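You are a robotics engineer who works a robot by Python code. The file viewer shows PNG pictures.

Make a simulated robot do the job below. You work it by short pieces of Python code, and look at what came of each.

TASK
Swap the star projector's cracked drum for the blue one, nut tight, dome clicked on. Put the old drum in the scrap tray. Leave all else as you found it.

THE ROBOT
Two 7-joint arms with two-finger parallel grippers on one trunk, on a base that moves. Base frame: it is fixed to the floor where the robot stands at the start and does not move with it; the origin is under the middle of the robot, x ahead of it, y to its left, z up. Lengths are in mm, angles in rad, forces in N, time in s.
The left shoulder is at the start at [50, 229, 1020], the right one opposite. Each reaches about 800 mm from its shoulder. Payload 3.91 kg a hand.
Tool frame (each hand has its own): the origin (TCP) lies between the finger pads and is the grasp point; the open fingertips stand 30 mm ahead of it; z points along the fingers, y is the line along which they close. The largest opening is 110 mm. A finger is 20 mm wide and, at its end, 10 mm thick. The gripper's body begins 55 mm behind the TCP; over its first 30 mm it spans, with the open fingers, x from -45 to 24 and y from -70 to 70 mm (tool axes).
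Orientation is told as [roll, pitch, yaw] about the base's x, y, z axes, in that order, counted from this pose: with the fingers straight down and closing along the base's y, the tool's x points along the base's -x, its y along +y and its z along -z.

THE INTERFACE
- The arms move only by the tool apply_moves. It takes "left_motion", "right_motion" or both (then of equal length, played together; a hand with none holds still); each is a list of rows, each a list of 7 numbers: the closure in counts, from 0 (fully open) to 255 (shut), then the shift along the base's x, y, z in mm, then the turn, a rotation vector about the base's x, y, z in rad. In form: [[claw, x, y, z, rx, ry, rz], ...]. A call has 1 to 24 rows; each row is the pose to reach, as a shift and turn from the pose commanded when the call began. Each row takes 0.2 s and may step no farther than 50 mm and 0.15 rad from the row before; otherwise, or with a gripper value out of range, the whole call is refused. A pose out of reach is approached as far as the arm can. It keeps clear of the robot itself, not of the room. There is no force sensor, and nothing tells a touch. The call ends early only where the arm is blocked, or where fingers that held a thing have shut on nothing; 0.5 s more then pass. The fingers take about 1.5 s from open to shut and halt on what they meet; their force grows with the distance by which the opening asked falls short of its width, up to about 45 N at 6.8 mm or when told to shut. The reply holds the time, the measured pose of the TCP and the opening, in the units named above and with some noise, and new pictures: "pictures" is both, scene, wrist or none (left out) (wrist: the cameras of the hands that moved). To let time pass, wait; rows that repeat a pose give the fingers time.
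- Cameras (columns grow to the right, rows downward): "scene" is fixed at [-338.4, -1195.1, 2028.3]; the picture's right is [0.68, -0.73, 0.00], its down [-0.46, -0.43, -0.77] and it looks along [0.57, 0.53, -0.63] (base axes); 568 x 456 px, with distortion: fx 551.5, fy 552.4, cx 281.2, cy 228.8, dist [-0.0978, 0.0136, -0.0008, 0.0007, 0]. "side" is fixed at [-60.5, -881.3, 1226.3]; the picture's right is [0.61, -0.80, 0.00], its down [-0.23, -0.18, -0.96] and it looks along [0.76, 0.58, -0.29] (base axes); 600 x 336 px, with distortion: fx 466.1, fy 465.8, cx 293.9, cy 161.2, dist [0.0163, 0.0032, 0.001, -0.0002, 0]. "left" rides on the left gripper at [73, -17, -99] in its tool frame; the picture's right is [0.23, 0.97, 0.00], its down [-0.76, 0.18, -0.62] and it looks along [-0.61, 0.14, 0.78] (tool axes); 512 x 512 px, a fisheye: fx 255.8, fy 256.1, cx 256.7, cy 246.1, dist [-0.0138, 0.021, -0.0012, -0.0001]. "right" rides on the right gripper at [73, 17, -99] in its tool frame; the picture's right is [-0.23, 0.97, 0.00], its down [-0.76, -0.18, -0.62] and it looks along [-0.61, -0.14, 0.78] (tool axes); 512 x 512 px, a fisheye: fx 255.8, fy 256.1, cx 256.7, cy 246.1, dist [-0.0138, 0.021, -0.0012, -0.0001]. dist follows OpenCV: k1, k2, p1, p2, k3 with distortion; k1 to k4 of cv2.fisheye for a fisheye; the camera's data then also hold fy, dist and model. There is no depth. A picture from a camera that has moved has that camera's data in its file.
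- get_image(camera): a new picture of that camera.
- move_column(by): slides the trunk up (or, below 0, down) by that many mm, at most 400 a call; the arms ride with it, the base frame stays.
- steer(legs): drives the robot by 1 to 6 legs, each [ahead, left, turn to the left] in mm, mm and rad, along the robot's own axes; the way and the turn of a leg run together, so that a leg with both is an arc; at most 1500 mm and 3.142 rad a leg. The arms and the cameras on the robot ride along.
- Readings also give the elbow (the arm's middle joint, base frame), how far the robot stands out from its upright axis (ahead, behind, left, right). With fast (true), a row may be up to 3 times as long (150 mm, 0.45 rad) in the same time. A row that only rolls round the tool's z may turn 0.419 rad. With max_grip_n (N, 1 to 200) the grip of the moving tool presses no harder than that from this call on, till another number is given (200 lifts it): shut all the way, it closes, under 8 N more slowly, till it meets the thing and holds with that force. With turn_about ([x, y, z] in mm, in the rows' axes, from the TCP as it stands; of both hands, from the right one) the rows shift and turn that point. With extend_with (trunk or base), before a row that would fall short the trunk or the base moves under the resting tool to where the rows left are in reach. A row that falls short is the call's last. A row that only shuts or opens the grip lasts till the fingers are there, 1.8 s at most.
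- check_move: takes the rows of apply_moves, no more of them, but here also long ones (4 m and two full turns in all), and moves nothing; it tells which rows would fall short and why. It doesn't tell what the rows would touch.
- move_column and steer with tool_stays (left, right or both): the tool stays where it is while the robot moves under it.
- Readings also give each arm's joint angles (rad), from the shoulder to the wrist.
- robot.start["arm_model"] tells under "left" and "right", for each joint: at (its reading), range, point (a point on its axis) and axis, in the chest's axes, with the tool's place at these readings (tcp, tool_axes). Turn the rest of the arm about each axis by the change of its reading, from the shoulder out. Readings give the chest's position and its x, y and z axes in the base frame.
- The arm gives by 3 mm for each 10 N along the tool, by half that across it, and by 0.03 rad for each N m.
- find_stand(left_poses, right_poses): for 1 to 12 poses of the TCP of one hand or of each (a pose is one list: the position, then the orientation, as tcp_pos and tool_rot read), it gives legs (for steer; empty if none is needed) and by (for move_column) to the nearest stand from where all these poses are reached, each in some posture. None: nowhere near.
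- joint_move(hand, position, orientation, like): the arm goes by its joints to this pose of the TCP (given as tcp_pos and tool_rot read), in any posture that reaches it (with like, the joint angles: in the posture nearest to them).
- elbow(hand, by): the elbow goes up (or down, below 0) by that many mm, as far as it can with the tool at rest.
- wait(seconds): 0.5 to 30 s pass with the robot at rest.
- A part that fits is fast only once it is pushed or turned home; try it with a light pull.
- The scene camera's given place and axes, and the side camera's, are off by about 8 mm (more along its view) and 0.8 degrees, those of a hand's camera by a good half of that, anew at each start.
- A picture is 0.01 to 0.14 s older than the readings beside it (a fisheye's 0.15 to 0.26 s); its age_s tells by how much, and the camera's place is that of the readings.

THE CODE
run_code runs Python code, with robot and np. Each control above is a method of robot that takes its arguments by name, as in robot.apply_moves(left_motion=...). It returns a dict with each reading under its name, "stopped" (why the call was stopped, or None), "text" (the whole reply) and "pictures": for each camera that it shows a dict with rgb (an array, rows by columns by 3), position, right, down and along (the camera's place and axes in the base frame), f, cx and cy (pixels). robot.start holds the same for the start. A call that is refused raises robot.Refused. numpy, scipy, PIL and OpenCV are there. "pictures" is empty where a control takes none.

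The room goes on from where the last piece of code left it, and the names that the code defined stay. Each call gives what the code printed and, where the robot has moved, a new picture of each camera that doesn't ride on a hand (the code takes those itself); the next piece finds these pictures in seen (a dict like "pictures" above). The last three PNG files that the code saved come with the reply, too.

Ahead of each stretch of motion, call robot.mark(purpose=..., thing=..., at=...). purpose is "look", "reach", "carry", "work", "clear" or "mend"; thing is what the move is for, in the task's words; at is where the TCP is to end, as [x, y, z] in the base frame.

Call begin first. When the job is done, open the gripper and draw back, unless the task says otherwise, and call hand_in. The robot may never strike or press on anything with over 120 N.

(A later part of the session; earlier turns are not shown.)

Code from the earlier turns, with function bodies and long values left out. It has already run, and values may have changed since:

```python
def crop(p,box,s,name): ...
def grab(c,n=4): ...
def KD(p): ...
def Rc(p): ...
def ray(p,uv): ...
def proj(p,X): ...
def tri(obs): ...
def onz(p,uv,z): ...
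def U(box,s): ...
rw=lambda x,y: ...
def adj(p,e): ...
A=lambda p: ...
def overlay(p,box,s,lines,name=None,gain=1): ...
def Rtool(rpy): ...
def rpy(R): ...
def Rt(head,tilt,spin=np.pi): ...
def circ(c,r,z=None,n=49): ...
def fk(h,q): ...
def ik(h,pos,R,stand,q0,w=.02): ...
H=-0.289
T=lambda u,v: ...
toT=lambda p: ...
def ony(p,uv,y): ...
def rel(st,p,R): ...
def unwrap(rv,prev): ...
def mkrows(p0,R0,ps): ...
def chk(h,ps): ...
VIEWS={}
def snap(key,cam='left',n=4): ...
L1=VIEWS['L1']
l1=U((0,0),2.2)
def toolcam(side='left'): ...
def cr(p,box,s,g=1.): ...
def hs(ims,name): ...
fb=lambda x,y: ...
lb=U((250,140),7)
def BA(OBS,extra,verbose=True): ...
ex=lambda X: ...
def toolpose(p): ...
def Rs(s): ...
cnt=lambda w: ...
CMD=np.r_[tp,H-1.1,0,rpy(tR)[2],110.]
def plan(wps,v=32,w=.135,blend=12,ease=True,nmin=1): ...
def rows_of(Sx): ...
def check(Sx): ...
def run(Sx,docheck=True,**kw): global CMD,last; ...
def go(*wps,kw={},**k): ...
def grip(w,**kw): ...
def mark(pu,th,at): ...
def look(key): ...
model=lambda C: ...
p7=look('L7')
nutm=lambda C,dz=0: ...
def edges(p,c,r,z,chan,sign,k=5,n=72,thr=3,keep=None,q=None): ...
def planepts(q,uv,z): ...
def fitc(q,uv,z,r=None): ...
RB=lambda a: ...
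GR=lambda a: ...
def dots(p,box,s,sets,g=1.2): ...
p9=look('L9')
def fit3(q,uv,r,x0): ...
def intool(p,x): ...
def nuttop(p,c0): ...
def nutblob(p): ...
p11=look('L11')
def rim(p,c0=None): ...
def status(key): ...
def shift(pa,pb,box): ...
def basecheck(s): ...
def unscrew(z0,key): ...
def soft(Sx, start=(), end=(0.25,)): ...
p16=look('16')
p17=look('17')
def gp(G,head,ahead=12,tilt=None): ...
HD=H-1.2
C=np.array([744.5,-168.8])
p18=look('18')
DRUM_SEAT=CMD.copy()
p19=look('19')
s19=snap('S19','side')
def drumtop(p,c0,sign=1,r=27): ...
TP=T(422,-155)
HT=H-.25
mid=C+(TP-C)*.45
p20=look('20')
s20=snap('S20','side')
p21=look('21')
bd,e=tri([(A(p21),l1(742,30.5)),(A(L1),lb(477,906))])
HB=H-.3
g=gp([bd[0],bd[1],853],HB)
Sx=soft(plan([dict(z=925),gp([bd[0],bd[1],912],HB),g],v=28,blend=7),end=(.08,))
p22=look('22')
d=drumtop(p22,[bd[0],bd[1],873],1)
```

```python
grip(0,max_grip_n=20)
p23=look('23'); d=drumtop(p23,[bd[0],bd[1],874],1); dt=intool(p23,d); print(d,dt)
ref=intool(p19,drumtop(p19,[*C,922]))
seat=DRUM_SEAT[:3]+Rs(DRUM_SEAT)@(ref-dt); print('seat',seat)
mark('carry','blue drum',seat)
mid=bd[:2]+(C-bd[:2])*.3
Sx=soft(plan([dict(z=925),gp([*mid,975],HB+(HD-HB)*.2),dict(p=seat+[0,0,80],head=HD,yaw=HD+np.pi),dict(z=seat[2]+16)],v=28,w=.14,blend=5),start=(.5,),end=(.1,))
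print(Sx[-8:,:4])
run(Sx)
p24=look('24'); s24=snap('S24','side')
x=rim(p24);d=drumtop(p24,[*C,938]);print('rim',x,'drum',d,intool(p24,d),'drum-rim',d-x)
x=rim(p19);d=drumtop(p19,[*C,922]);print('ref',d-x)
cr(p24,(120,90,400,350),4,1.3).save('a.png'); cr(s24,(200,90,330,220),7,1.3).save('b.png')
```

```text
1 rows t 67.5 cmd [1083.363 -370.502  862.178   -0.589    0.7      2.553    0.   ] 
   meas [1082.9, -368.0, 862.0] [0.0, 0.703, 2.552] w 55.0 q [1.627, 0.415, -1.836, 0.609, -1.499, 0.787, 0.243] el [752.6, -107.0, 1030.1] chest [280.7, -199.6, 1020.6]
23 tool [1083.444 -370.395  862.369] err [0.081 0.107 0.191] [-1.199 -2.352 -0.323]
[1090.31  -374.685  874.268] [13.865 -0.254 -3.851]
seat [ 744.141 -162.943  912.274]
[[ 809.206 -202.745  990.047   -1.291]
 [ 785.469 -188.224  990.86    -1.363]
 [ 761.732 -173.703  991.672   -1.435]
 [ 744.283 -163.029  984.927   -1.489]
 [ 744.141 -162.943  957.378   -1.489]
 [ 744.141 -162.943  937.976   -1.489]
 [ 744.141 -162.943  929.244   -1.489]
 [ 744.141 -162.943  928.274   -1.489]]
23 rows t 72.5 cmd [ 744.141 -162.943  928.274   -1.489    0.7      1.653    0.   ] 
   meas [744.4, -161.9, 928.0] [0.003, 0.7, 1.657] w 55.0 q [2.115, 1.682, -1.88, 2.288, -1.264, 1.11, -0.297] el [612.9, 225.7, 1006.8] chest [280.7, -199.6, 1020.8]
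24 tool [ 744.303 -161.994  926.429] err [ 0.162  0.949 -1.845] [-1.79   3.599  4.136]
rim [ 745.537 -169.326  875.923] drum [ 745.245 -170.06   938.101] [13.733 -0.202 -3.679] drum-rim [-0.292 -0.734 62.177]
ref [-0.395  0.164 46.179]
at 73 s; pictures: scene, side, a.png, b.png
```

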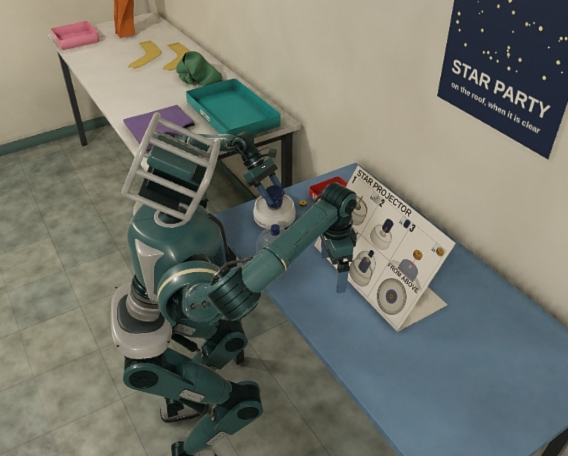

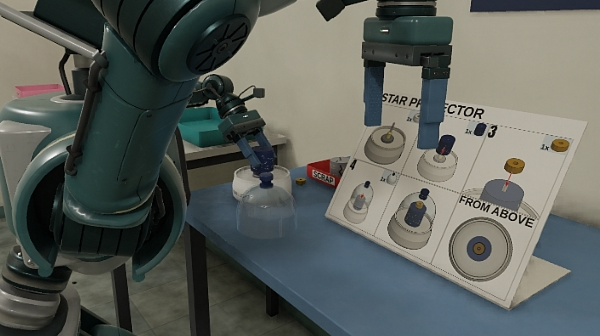

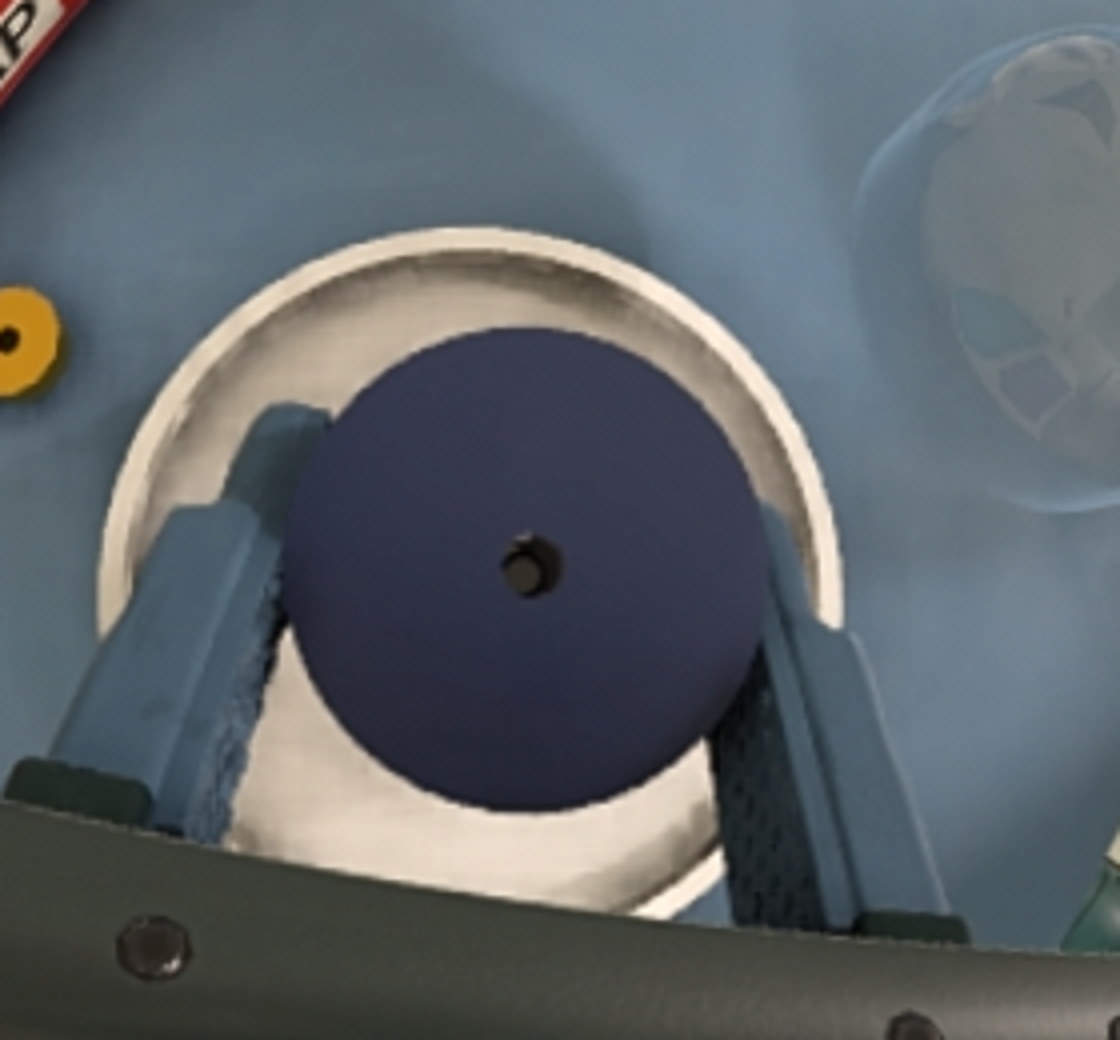

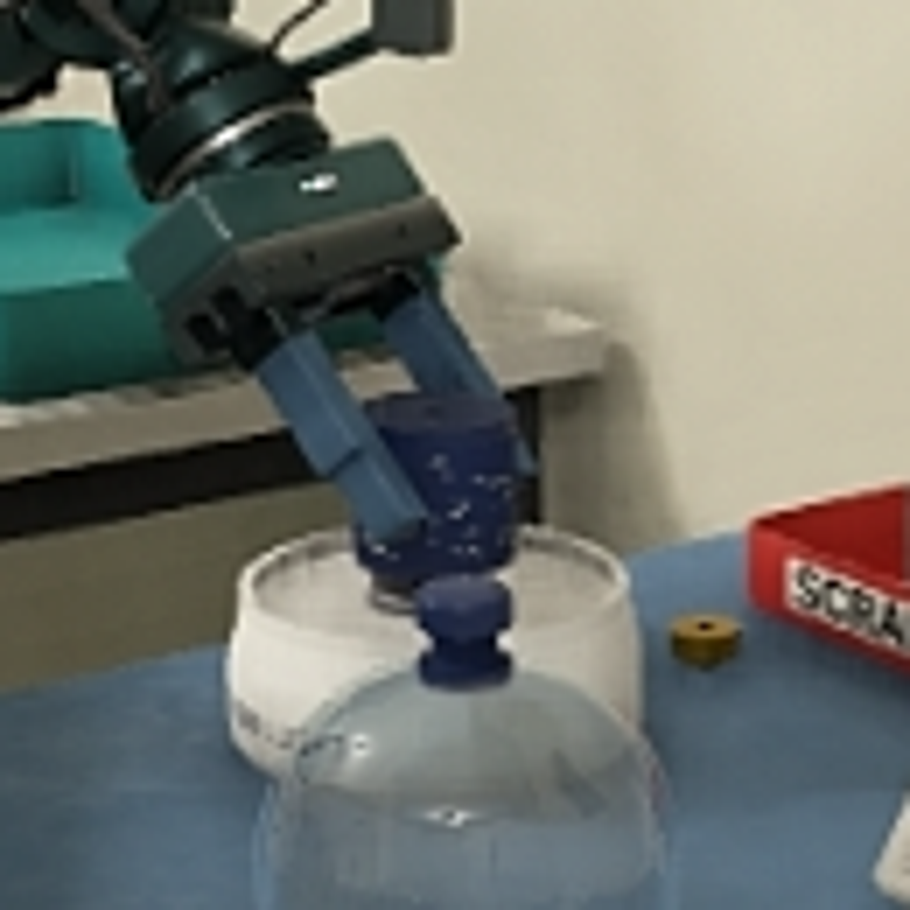

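```python
tgt=seat+[0,.8,-2.0]
mark('carry','blue drum',tgt)
Sx=soft(plan([dict(p=[tgt[0],tgt[1],CMD[2]-4]),dict(z=tgt[2])],v=5,blend=0),end=(.2,))
run(Sx)
p25=look('25'); s25=snap('S25','side')
x=rim(p25);d=drumtop(p25,[*C,922]);print('rim',x,'drum',d,intool(p25,d),'drum-rim',d-x); basecheck(s25)
hs([cr(p19,(150,110,350,330),4,1.3),cr(p25,(150,110,350,330),4,1.3)],'a.png'); hs([cr(s,(220,120,310,210),8,1.3) for s in (s19,s25)],'b.png')
```

```text
7 rows t 74.1 cmd [ 744.141 -162.143  910.274   -1.489    0.7      1.653    0.   ] 
   meas [744.4, -160.1, 910.9] [-0.002, 0.702, 1.657] w 55.0 q [2.079, 1.7, -1.901, 2.297, -1.293, 1.068, -0.319] el [608.0, 227.8, 1005.7] chest [281.9, -199.9, 1020.7]
25 tool [ 744.013 -160.626  911.463] err [-0.128  1.517  1.189] [-1.801 -0.403  6.077]
rim [ 745.03  -169.018  877.066] drum [ 744.958 -168.684  923.15 ] [13.738 -0.237 -3.689] drum-rim [-0.072  0.334 46.084]
  base shift mm (side view right,down): L [-1.365  1.027] R [-1.374  1.713] label [-0.239  0.293]
at 74 s; pictures: scene, side, a.png, b.png
```

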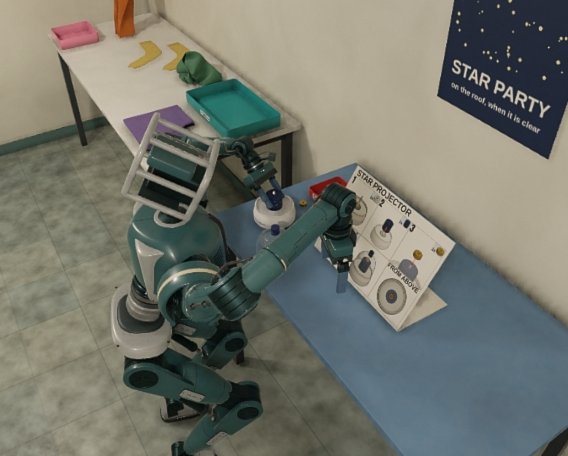

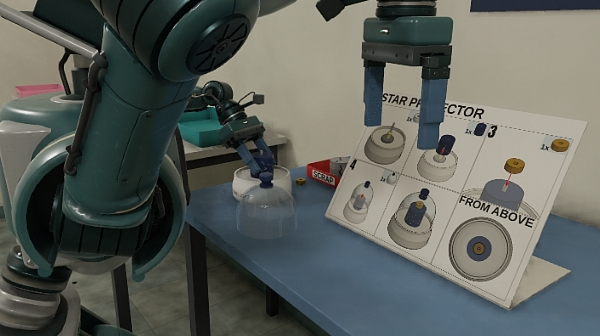

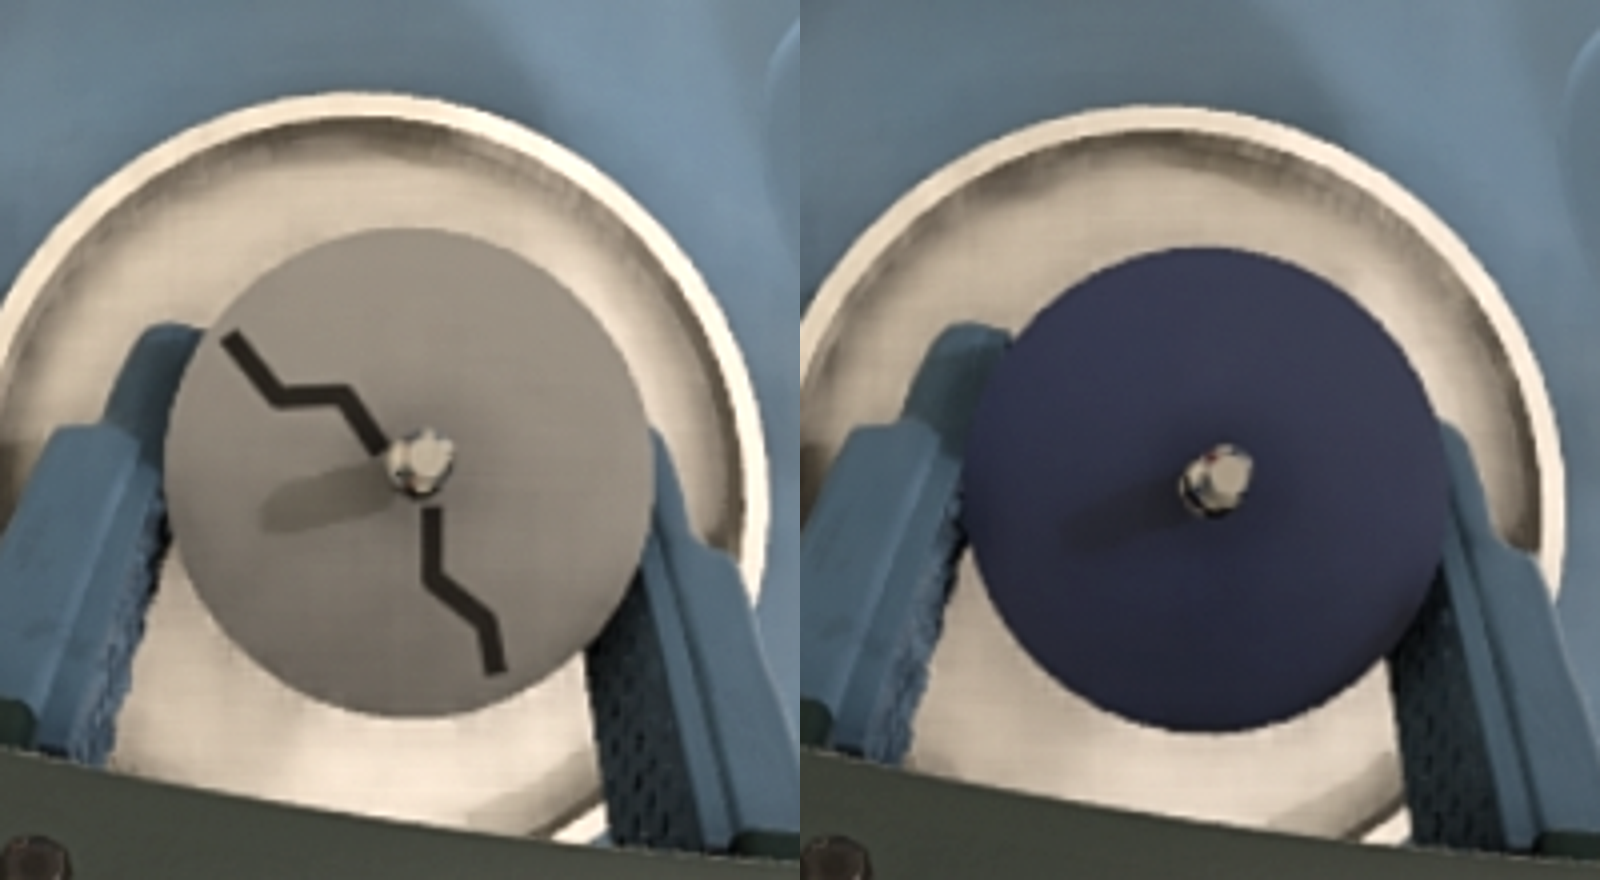

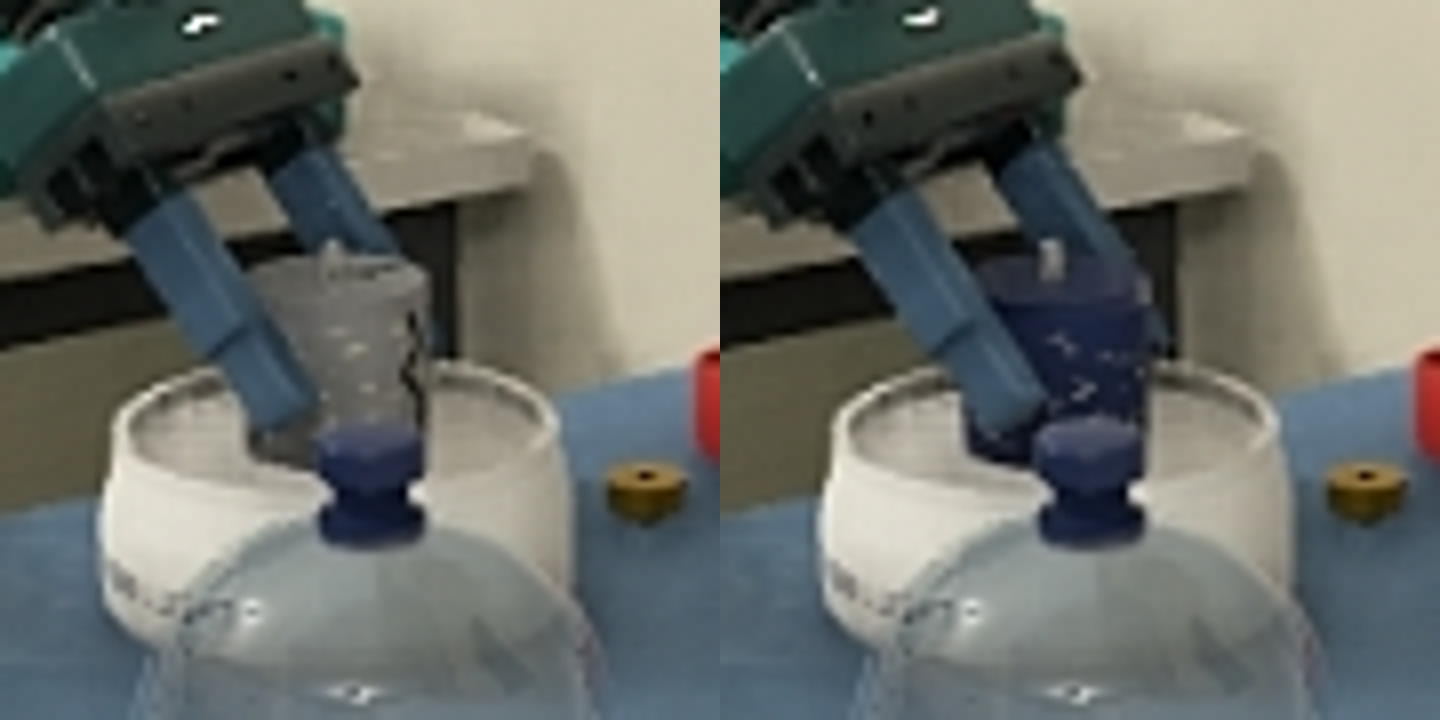

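```python
mark('clear','blue drum',[CMD[0],CMD[1],966])
grip(76)
p26=look('26'); x=rim(p26);d=drumtop(p26,[*C,922]);print('drum-rim',d-x, 'rim',x)
print('nut',onz(A(p24),U((120,90),4)(8,340),831),nuttop(p17,[863.6,-198.5,833]))
NG=np.array([863.6,-198.7,850.3])
mark('reach','nut',NG)
Sx=soft(plan([dict(z=968),dict(p=[*(NG[:2]*.92+C*.08),955],tilt=.12,yaw=2.9,w=44),dict(p=[*NG[:2],890],tilt=0,yaw=3.2,w=38),dict(z=NG[2])],v=30,w=.14,blend=6),end=(.08,))
run(Sx)
p27=look('27'); print(nutblob(p27),nutblob(p16),intool(p27,nuttop(p27,[*NG[:2],834])),intool(p16,nuttop(p16,[*NG[:2],834])))
hs([cr(q,(190,160,310,280),5,1.2) for q in (p16,p27)],'a.png')
```

```text
1 rows t 75.1 cmd [ 744.141 -162.143  910.274   -1.489    0.7      1.653   76.   ] 
   meas [743.5, -161.0, 909.1] [0.001, 0.703, 1.647] w 76.1 q [2.073, 1.698, -1.906, 2.297, -1.292, 1.065, -0.33] el [609.3, 228.3, 1004.6] chest [282.2, -199.9, 1020.5]
26 tool [ 744.243 -162.099  908.192] err [ 0.101  0.044 -2.083] [-3.701  0.222 -3.805]
drum-rim [-0.195  0.266 46.009] rim [ 745.797 -169.818  876.122]
nut [ 861.947 -198.52   831.   ] [ 864.839 -198.208  836.45 ]
19 rows t 79.1 cmd [ 863.6   -198.7    850.3     -1.489    0.       3.2     38.   ] 
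   meas [863.2, -199.4, 850.7] [-0.002, -0.002, -3.082] w 39.4 q [1.962, 0.97, -2.046, 1.639, -1.36, 1.414, 1.246] el [738.0, 67.9, 1084.2] chest [282.2, -199.9, 1020.5]
27 tool [ 863.281 -198.686  850.083] err [-0.319  0.014 -0.217] [1.472 2.976 2.774]
[ 247.735  221.942 1645.803] [ 248.182  226.33  1784.779] [ 0.694 -0.608 18.802] [ 0.962 -0.393 13.993]
at 79 s; pictures: scene, side, a.png
```

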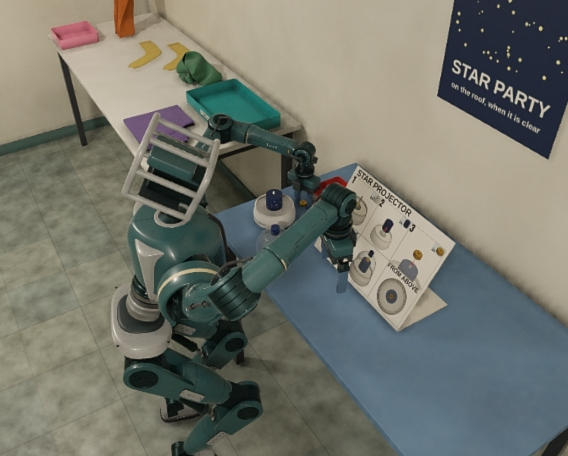

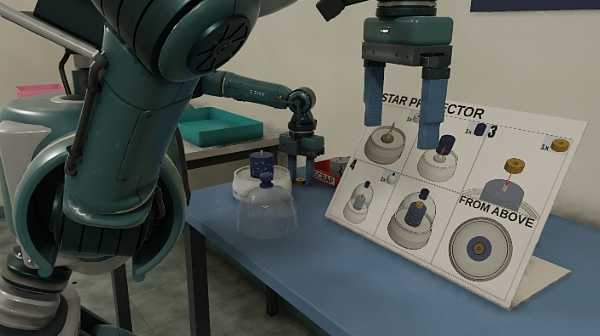

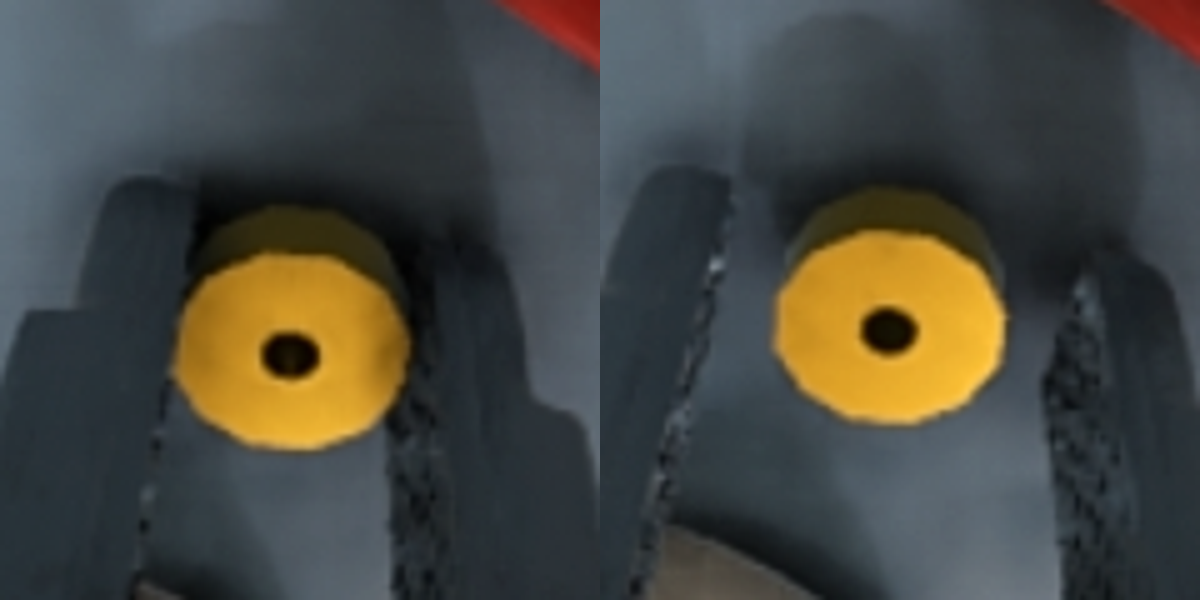

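```python
grip(0,max_grip_n=40)
p28=look('28')
for q,z in ((p9,937),(p11,938),(VIEWS['15b'],942),(p16,835),(p28,835)):
    a,_=toolpose(q); print(nutblob(q),intool(q,nuttop(q,[a[0],a[1],z])))
hs([cr(q,(190,160,310,280),5,1.2) for q in (p16,p28)],'a.png')
```

```text
1 rows t 80.0 cmd [ 863.6   -198.7    850.3     -1.489    0.       3.2      0.   ] 
   meas [863.0, -199.2, 850.6] [-0.002, -0.002, -3.08] w 24.6 q [1.962, 0.972, -2.046, 1.641, -1.361, 1.414, 1.248] el [738.0, 67.9, 1084.2] chest [282.2, -199.9, 1020.5]
28 tool [ 863.126 -198.461  850.067] err [-0.474  0.239 -0.233] [0.949 2.599 3.099]
[ 248.462  224.587 1784.389] [ 0.831 -0.333 14.969]
[ 248.409  224.108 1849.471] [ 1.114 -0.362 14.655]
[ 248.244  224.499 1830.773] [ 0.555 -0.313 14.701]
[ 248.182  226.33  1784.779] [ 0.974 -0.403 13.98 ]
[ 248.078  226.618 1776.107] [ 0.886 -0.439 13.904]
at 80 s; pictures: scene, side, a.png
```

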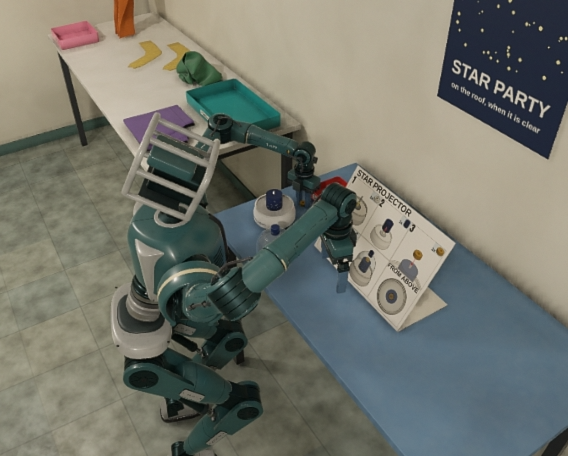

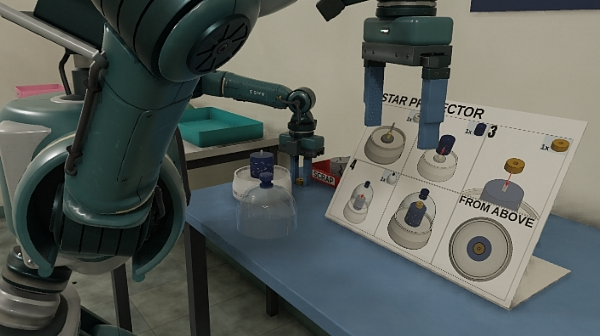

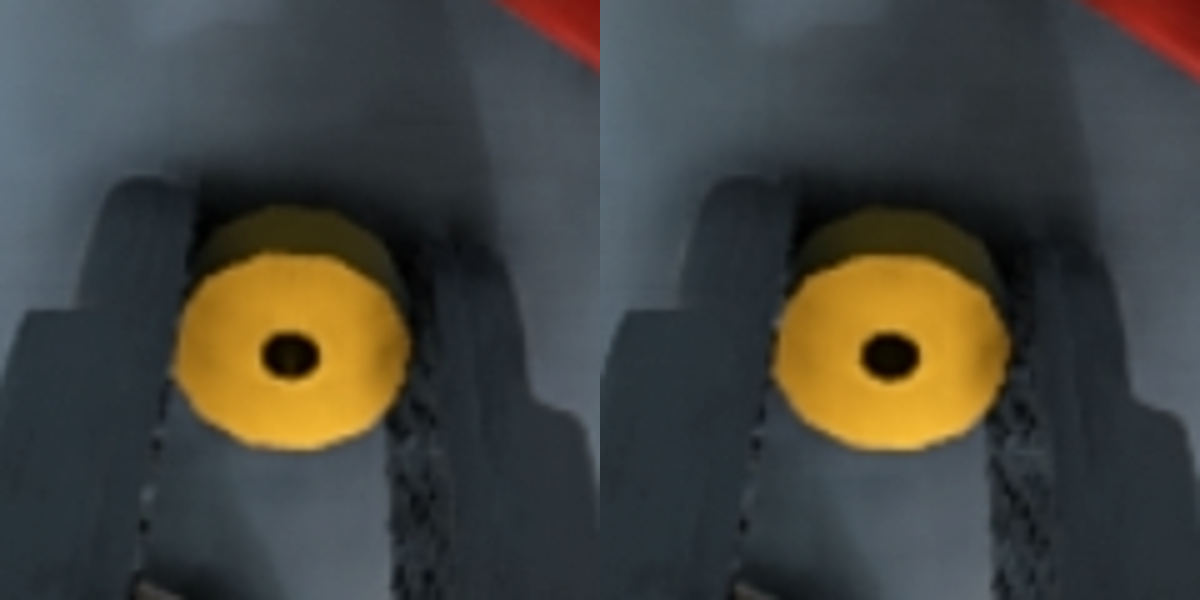

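```python
C=np.array([744.7,-168.9])
mark('carry','nut',[*C,955])
Sx=soft(plan([dict(z=880,yaw=3.2),dict(z=982,yaw=3.7),dict(p=[*C,985],yaw=4.54),dict(z=967)],v=30,w=.14,blend=5),start=(.5,),end=(.3,.06))
run(Sx)
p29,s29=status('29'); d=drumtop(p29,[*C,922],0); print(intool(p29,d))
hs([cr(p29,(150,70,360,290),4,1.3),cr(s29,(235,115,290,185),12,1.3)],'a.png')
```

```text
16 rows t 83.5 cmd [ 744.7   -168.9    967.      -1.489    0.       4.54     0.   ] 
   meas [744.4, -166.8, 966.8] [0.002, -0.006, -1.741] w 24.6 q [2.384, 1.119, -2.053, 2.053, -1.154, 1.649, 2.855] el [692.7, 128.3, 1124.7] chest [282.2, -199.9, 1020.5]
29 tool [ 743.551 -167.839  966.008] err [-1.149  1.061 -0.992] [-4.24   2.332  3.409]
  rim in tool [-1.344 -0.082 89.121] blob [ 247.923  225.804 1725.728]
[ 0.315 -0.383 41.602]
at 84 s; pictures: scene, side, a.png
```

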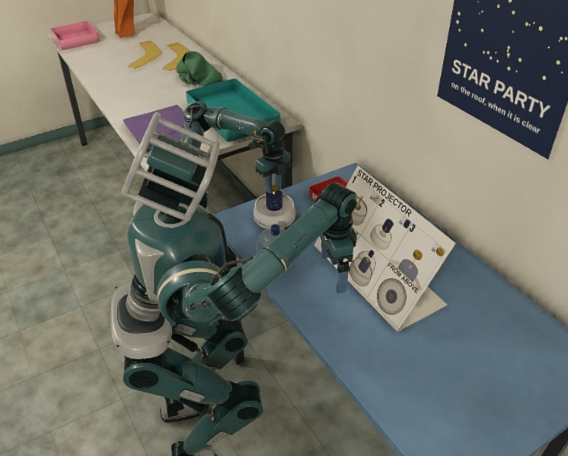

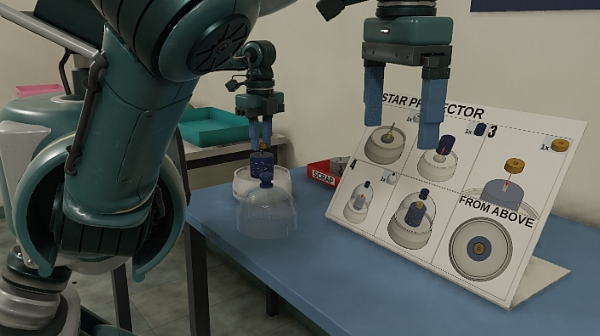

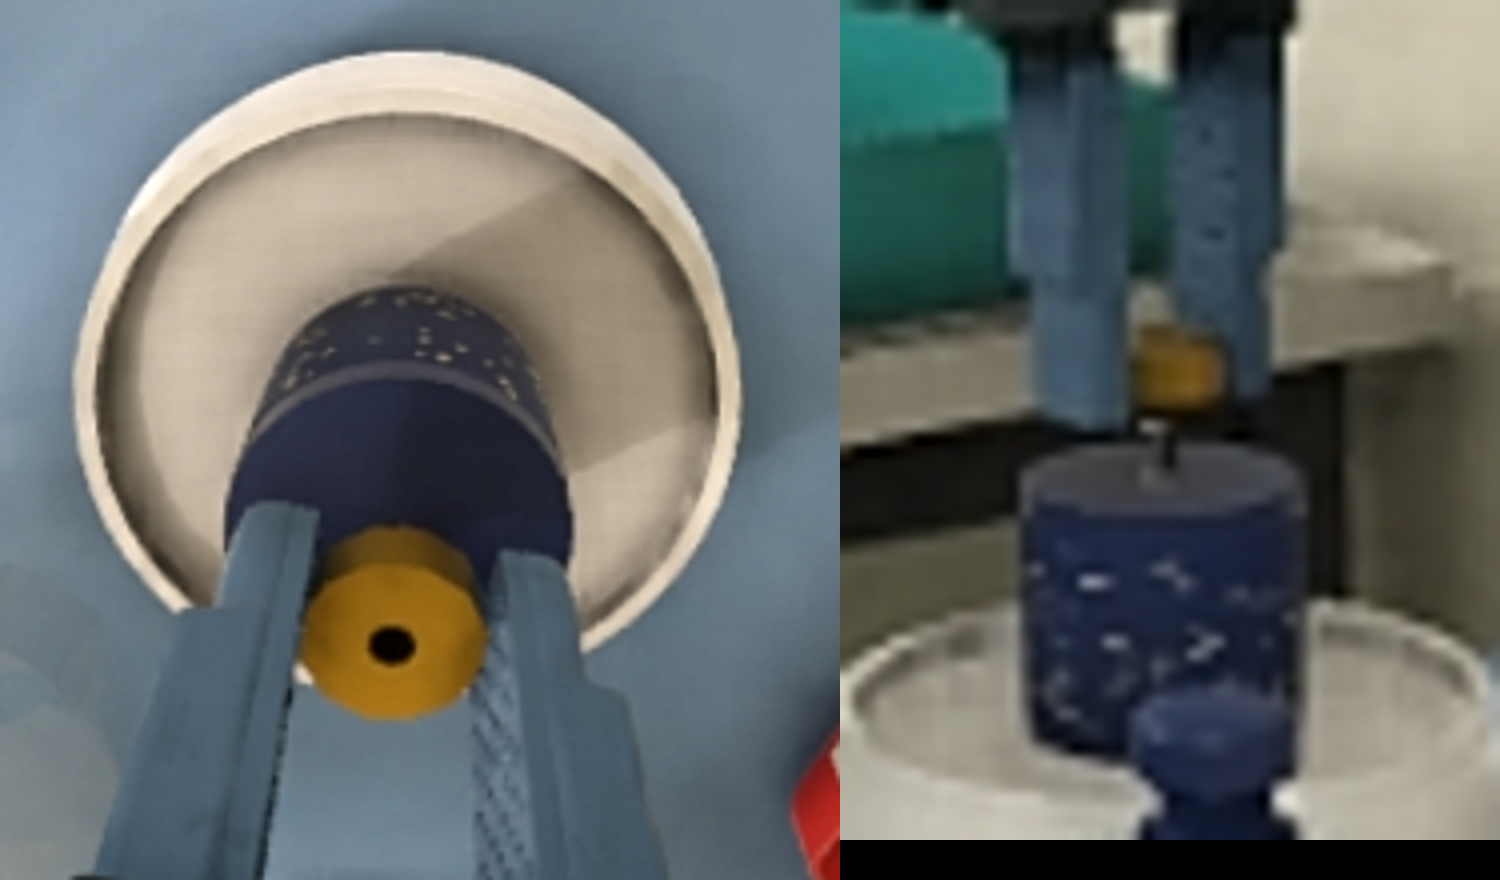

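```python
mark('carry','nut',[744.7,-169.9,953])
Sx=soft(plan([dict(p=[744.7,-169.9,964.5]),dict(z=953)],v=4,blend=0),end=(.2,))
run(Sx)
p30,s30=status('30'); a,_=toolpose(p30); print(intool(p30,nuttop(p30,[a[0],a[1],a[2]-14]))); basecheck(s30)
hs([cr(p30,(150,70,360,290),4,1.3),cr(s30,(235,115,290,185),12,1.3)],'a.png')
```

```text
7 rows t 85.0 cmd [ 744.7   -169.9    953.      -1.489    0.       4.54     0.   ] 
   meas [745.8, -166.9, 954.9] [0.003, -0.004, -1.741] w 24.6 q [2.361, 1.126, -2.061, 2.068, -1.18, 1.627, 2.861] el [694.3, 127.8, 1120.9] chest [282.1, -199.7, 1020.6]
30 tool [ 746.065 -168.604  955.391] err [1.365 1.296 2.391] [-3.841 -0.706  2.259]
  rim in tool [-0.883 -0.351 77.24 ] blob [ 247.564  227.603 1661.541]
[ 0.438 -0.387 14.62 ]
  base shift mm (side view right,down): L [-1.123  0.236] R [-1.028  0.228] label [-0.35   0.175]
at 85 s; pictures: scene, side, a.png
```

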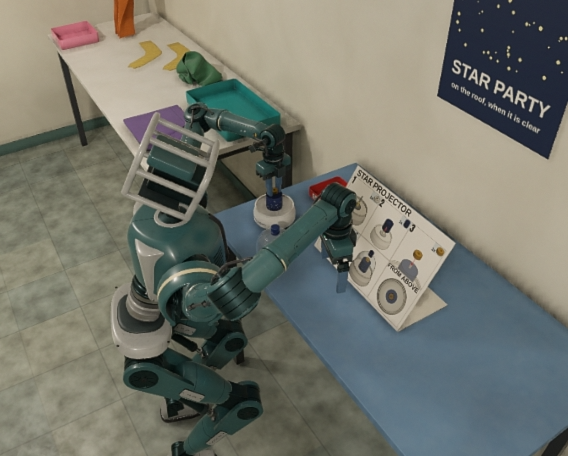

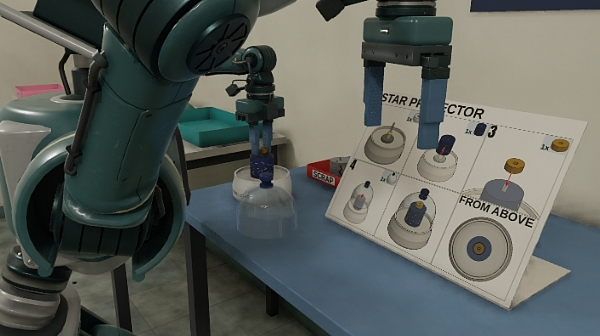

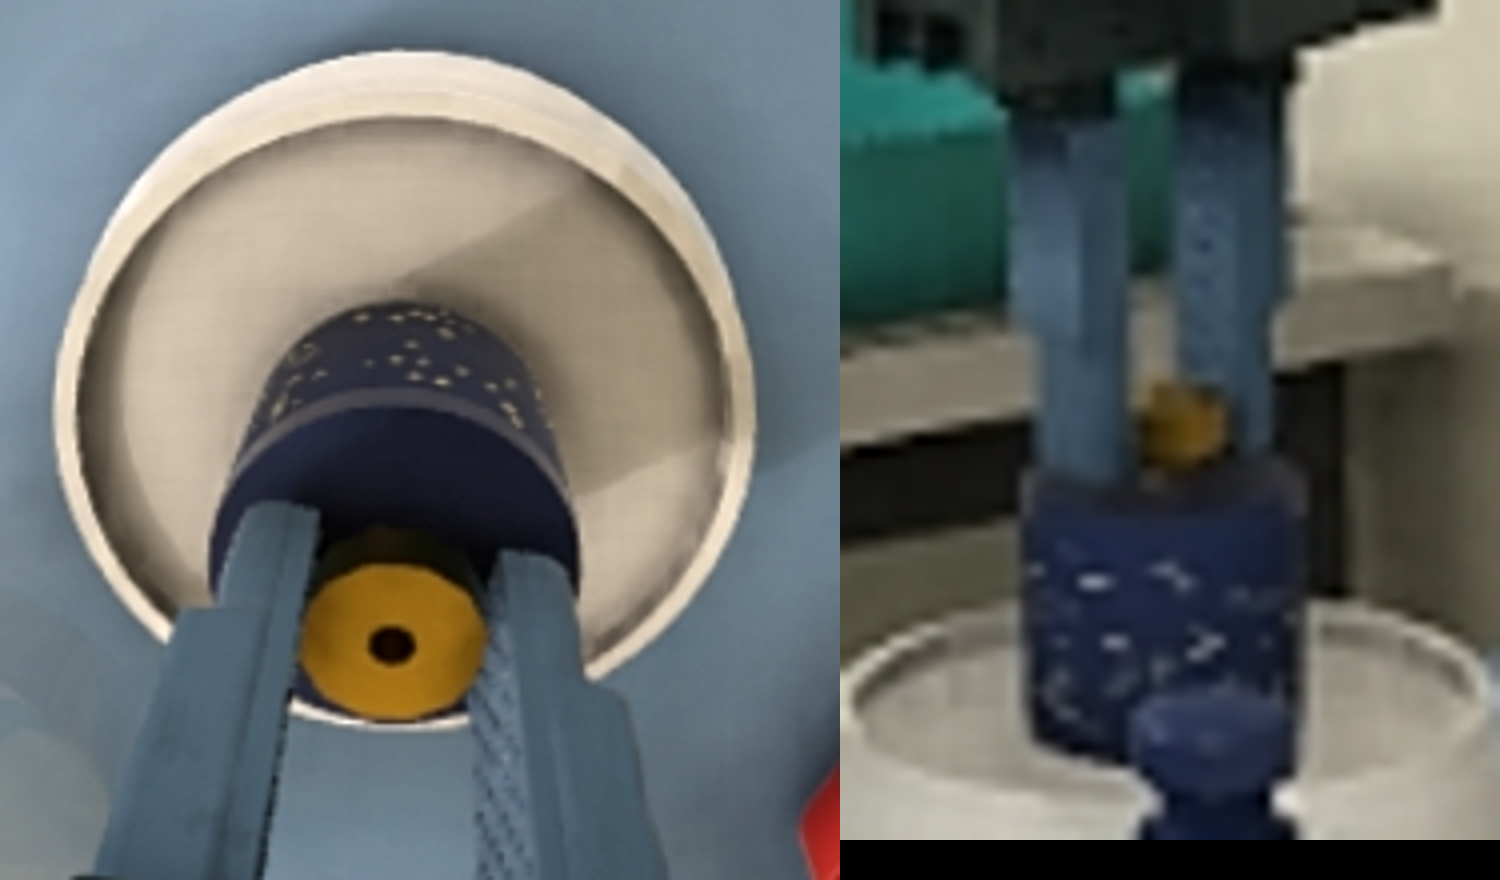

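```python
def holec(p):
    a=p['rgb'].astype(float)[...,0]; y0,x0=230,248
    for i in range(3):
        yy,xx=np.mgrid[y0-9:y0+10,x0-9:x0+10]; w=a[yy,xx]; hi=np.percentile(w,80); lo=np.percentile(w,5); m=np.clip((hi-w)/(hi-lo)*2-.4,0,1)
        c=np.array([(m*xx).sum(),(m*yy).sum()])/m.sum(); x0,y0=c.round().astype(int)
    return c
def nh(p):
    x=rim(p); a,_=toolpose(p); n=nuttop(p,[a[0],a[1],a[2]-15]); o,d=ray(A(p),proj(A(p),n)[0]); t=(x[:2]-o[:2])@d[:2]/(d[:2]@d[:2])
    return np.array([(o+t*d)[2]-x[2], n[2]-x[2]])
for k in ('L9','L10','L11','12','13','14a','14b','15a','15b','30'): print(k,nh(VIEWS[k]))
C=np.array([744.6,-169.3])
mark('work','nut',[*C,952])
go(dict(p=[*C,952],yaw=-1.22),w=.38)
p31,s31=status('31'); print(nh(p31)); basecheck(s31)
hs([cr(p31,(150,70,360,290),4,1.3),cr(s31,(225,115,300,205),9,1.3)],'a.png')
```

```text
L9 [57.767 59.253]
L10 [57.871 60.041]
L11 [58.767 60.447]
12 [58.492 59.781]
13 [59.708 60.899]
14a [59.401 61.044]
14b [60.257 61.884]
15a [60.369 61.924]
15b [64.037 64.926]
30 [60.464 62.611]
17 rows t 88.8 cmd [ 744.6   -169.3    952.      -1.489    0.      -1.22     0.   ] 
   meas [744.6, -168.6, 954.4] [-0.004, -0.005, -1.213] w 24.5 q [2.033, 1.168, -1.674, 2.07, -1.253, 1.761, -2.843] el [710.8, 126.2, 1081.1] chest [282.1, -198.3, 1019.9]
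31 tool [ 745.112 -167.218  953.074] err [0.512 2.082 1.074] [-3.113  0.503  9.741]
  rim in tool [-0.845 -0.133 76.331] blob [ 247.921  227.886 1636.881]
[59.692 61.826]
  base shift mm (side view right,down): L [-1.061  0.325] R [-1.377 -0.739] label [0.139 0.587]
at 89 s; pictures: scene, side, a.png
```

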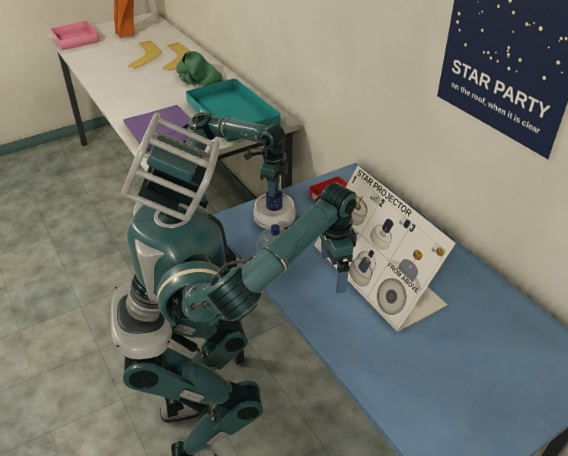

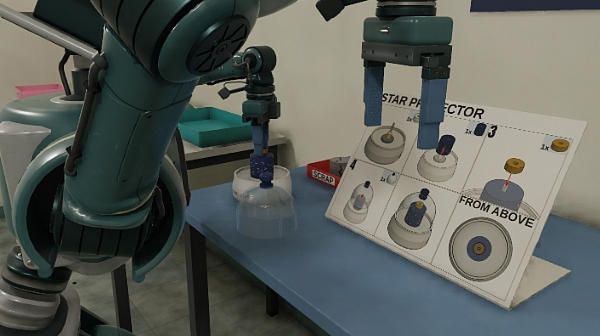

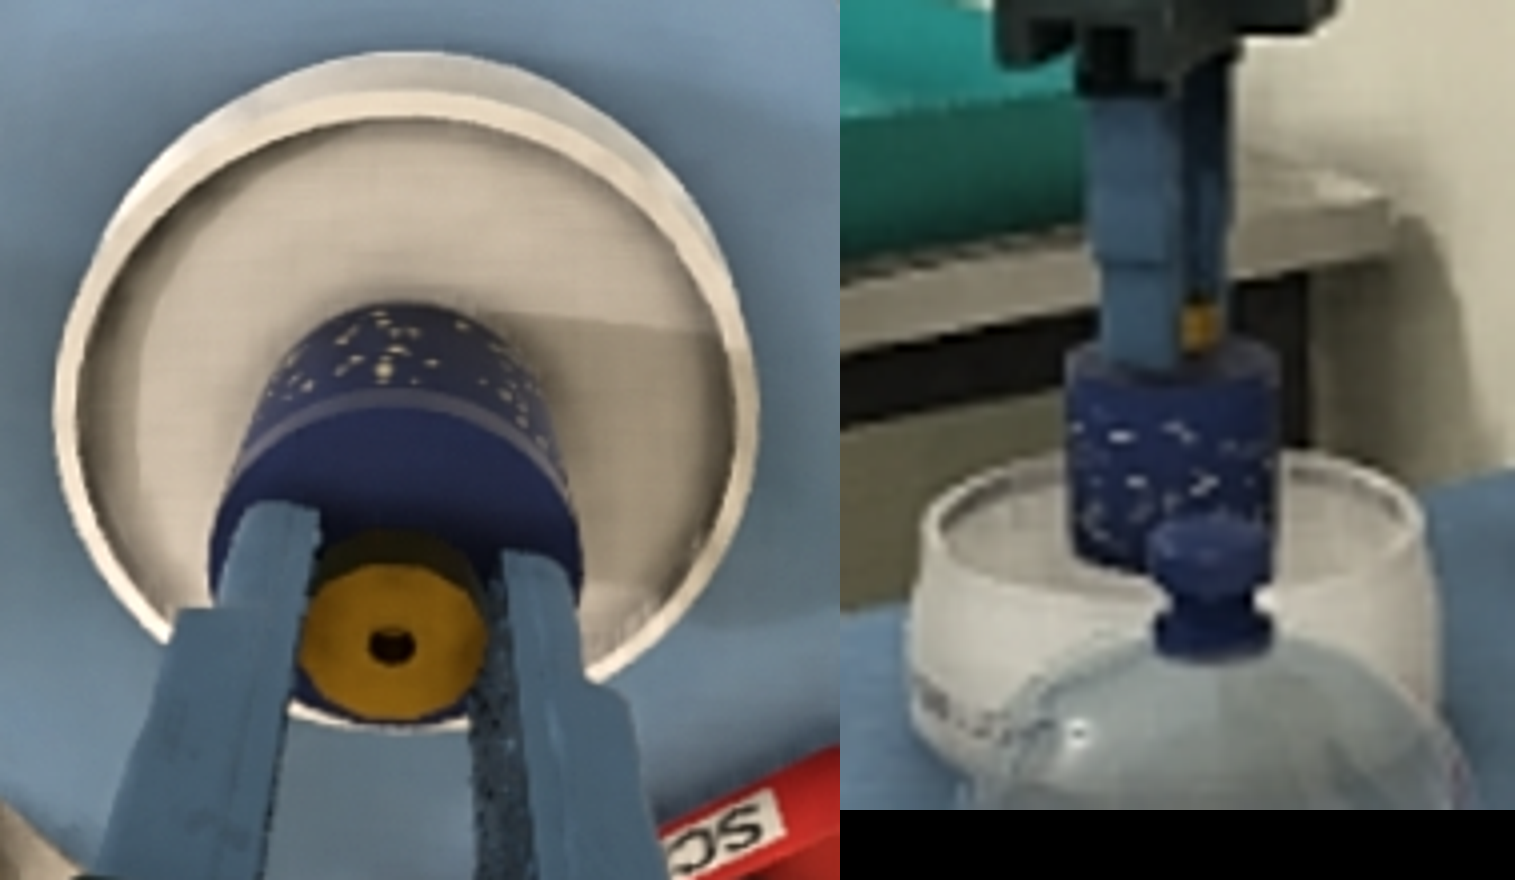

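```python
def screw(z0,key,yaw_end=-1.22,press=1.0,w=.415,ystart=4.54):
    z1=z0-press-(ystart-yaw_end)/6.283
    mark('work','nut',[*C,z1])
    grip(34)
    go(dict(p=[*C,z0],yaw=ystart),w=.415)
    grip(0)
    pa,sa_=status(key+'a'); print('  nh',nh(pa))
    go(dict(yaw=yaw_end,z=z1),w=w)
    pb,sb_=status(key+'b'); print('  nh',nh(pb)); basecheck(sb_)
    hs([cr(q,(200,170,300,270),5,1.5) for q in (pa,pb)]+[cr(sb_,(225,125,300,200),6.6,1.3)],'a.png')
C=np.array([744.5,-169.1])
screw(954.5,'32')
```

```text
1 rows t 89.3 cmd [ 744.6   -169.3    952.      -1.489    0.      -1.22    34.   ] 
   meas [743.8, -168.2, 951.3] [0.0, -0.006, -1.22] w 34.6 q [2.03, 1.168, -1.676, 2.075, -1.257, 1.756, -2.847] el [708.8, 124.8, 1080.8] chest [282.1, -198.5, 1019.9]
16 rows t 92.9 cmd [ 744.5   -169.1    954.5     -1.489    0.       4.54    34.   ] 
   meas [744.2, -168.6, 955.0] [0.002, -0.002, -1.739] w 34.6 q [2.356, 1.127, -2.058, 2.075, -1.183, 1.627, 2.869] el [695.0, 127.4, 1121.9] chest [281.8, -200.1, 1019.8]
1 rows t 93.7 cmd [ 744.5   -169.1    954.5     -1.489    0.       4.54     0.   ] 
   meas [745.5, -167.6, 954.3] [0.005, -0.002, -1.745] w 24.7 q [2.354, 1.126, -2.056, 2.073, -1.187, 1.627, 2.862] el [694.4, 127.5, 1120.0] chest [282.1, -200.0, 1019.9]
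32a tool [ 744.46  -167.312  952.625] err [-0.04   1.788 -1.875] [-2.802 -3.444 -0.091]
  rim in tool [-0.702 -0.6   75.957] blob [ 247.532  227.441 1697.6  ]
  nh [59.704 62.359]
16 rows t 97.3 cmd [ 744.5   -169.1    952.583   -1.489    0.      -1.22     0.   ] 
   meas [745.6, -168.3, 952.4] [-0.001, 0.002, -1.219] w 24.7 q [2.025, 1.164, -1.67, 2.072, -1.26, 1.763, -2.847] el [709.6, 123.9, 1078.0] chest [281.8, -200.1, 1019.7]
32b tool [ 743.499 -167.971  953.509] err [-1.001  1.129  0.926] [ 1.673 -0.334  1.843]
  rim in tool [-0.847 -0.363 75.05 ] blob [ 247.956  228.141 1602.21 ]
  nh [58.838 60.97 ]
  base shift mm (side view right,down): L [-1.034  0.346] R [-1.324 -0.77 ] label [0.277 0.655]
at 97 s; pictures: scene, side, a.png
```

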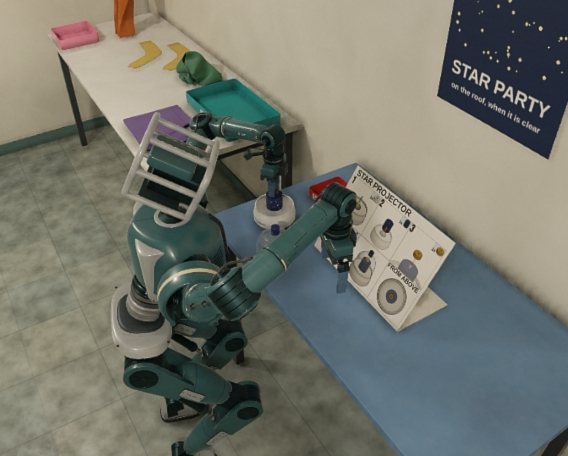

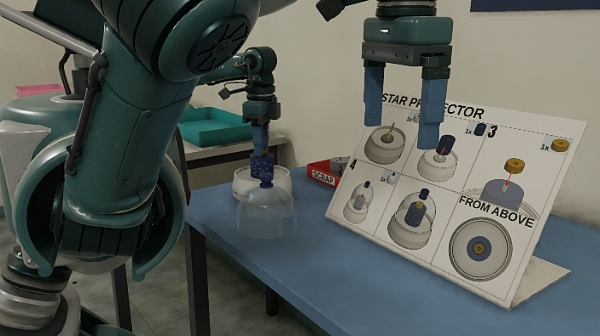

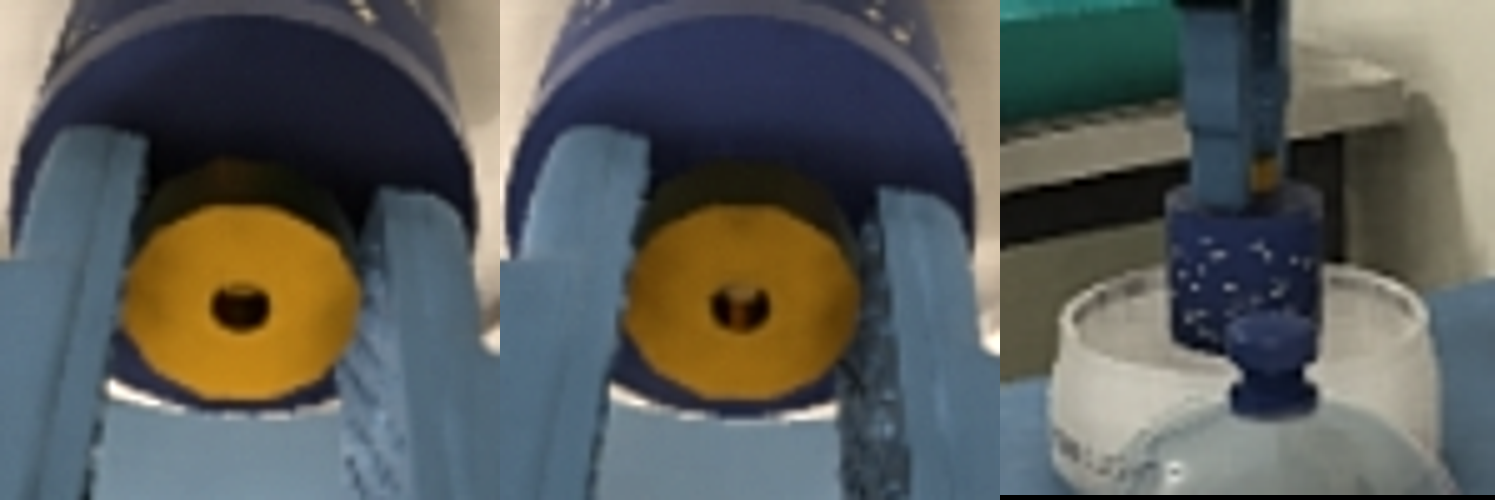

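```python
hs([cr(VIEWS[k],(240,135,285,190),9,1.5) for k in ('S30','S31','S32a','S32b')],'a.png')
hs([cr(VIEWS[k],(180,130,320,270),4,1.5) for k in ('12','31','32b')],'b.png')
```

```text
at 97 s; pictures: a.png, b.png
```

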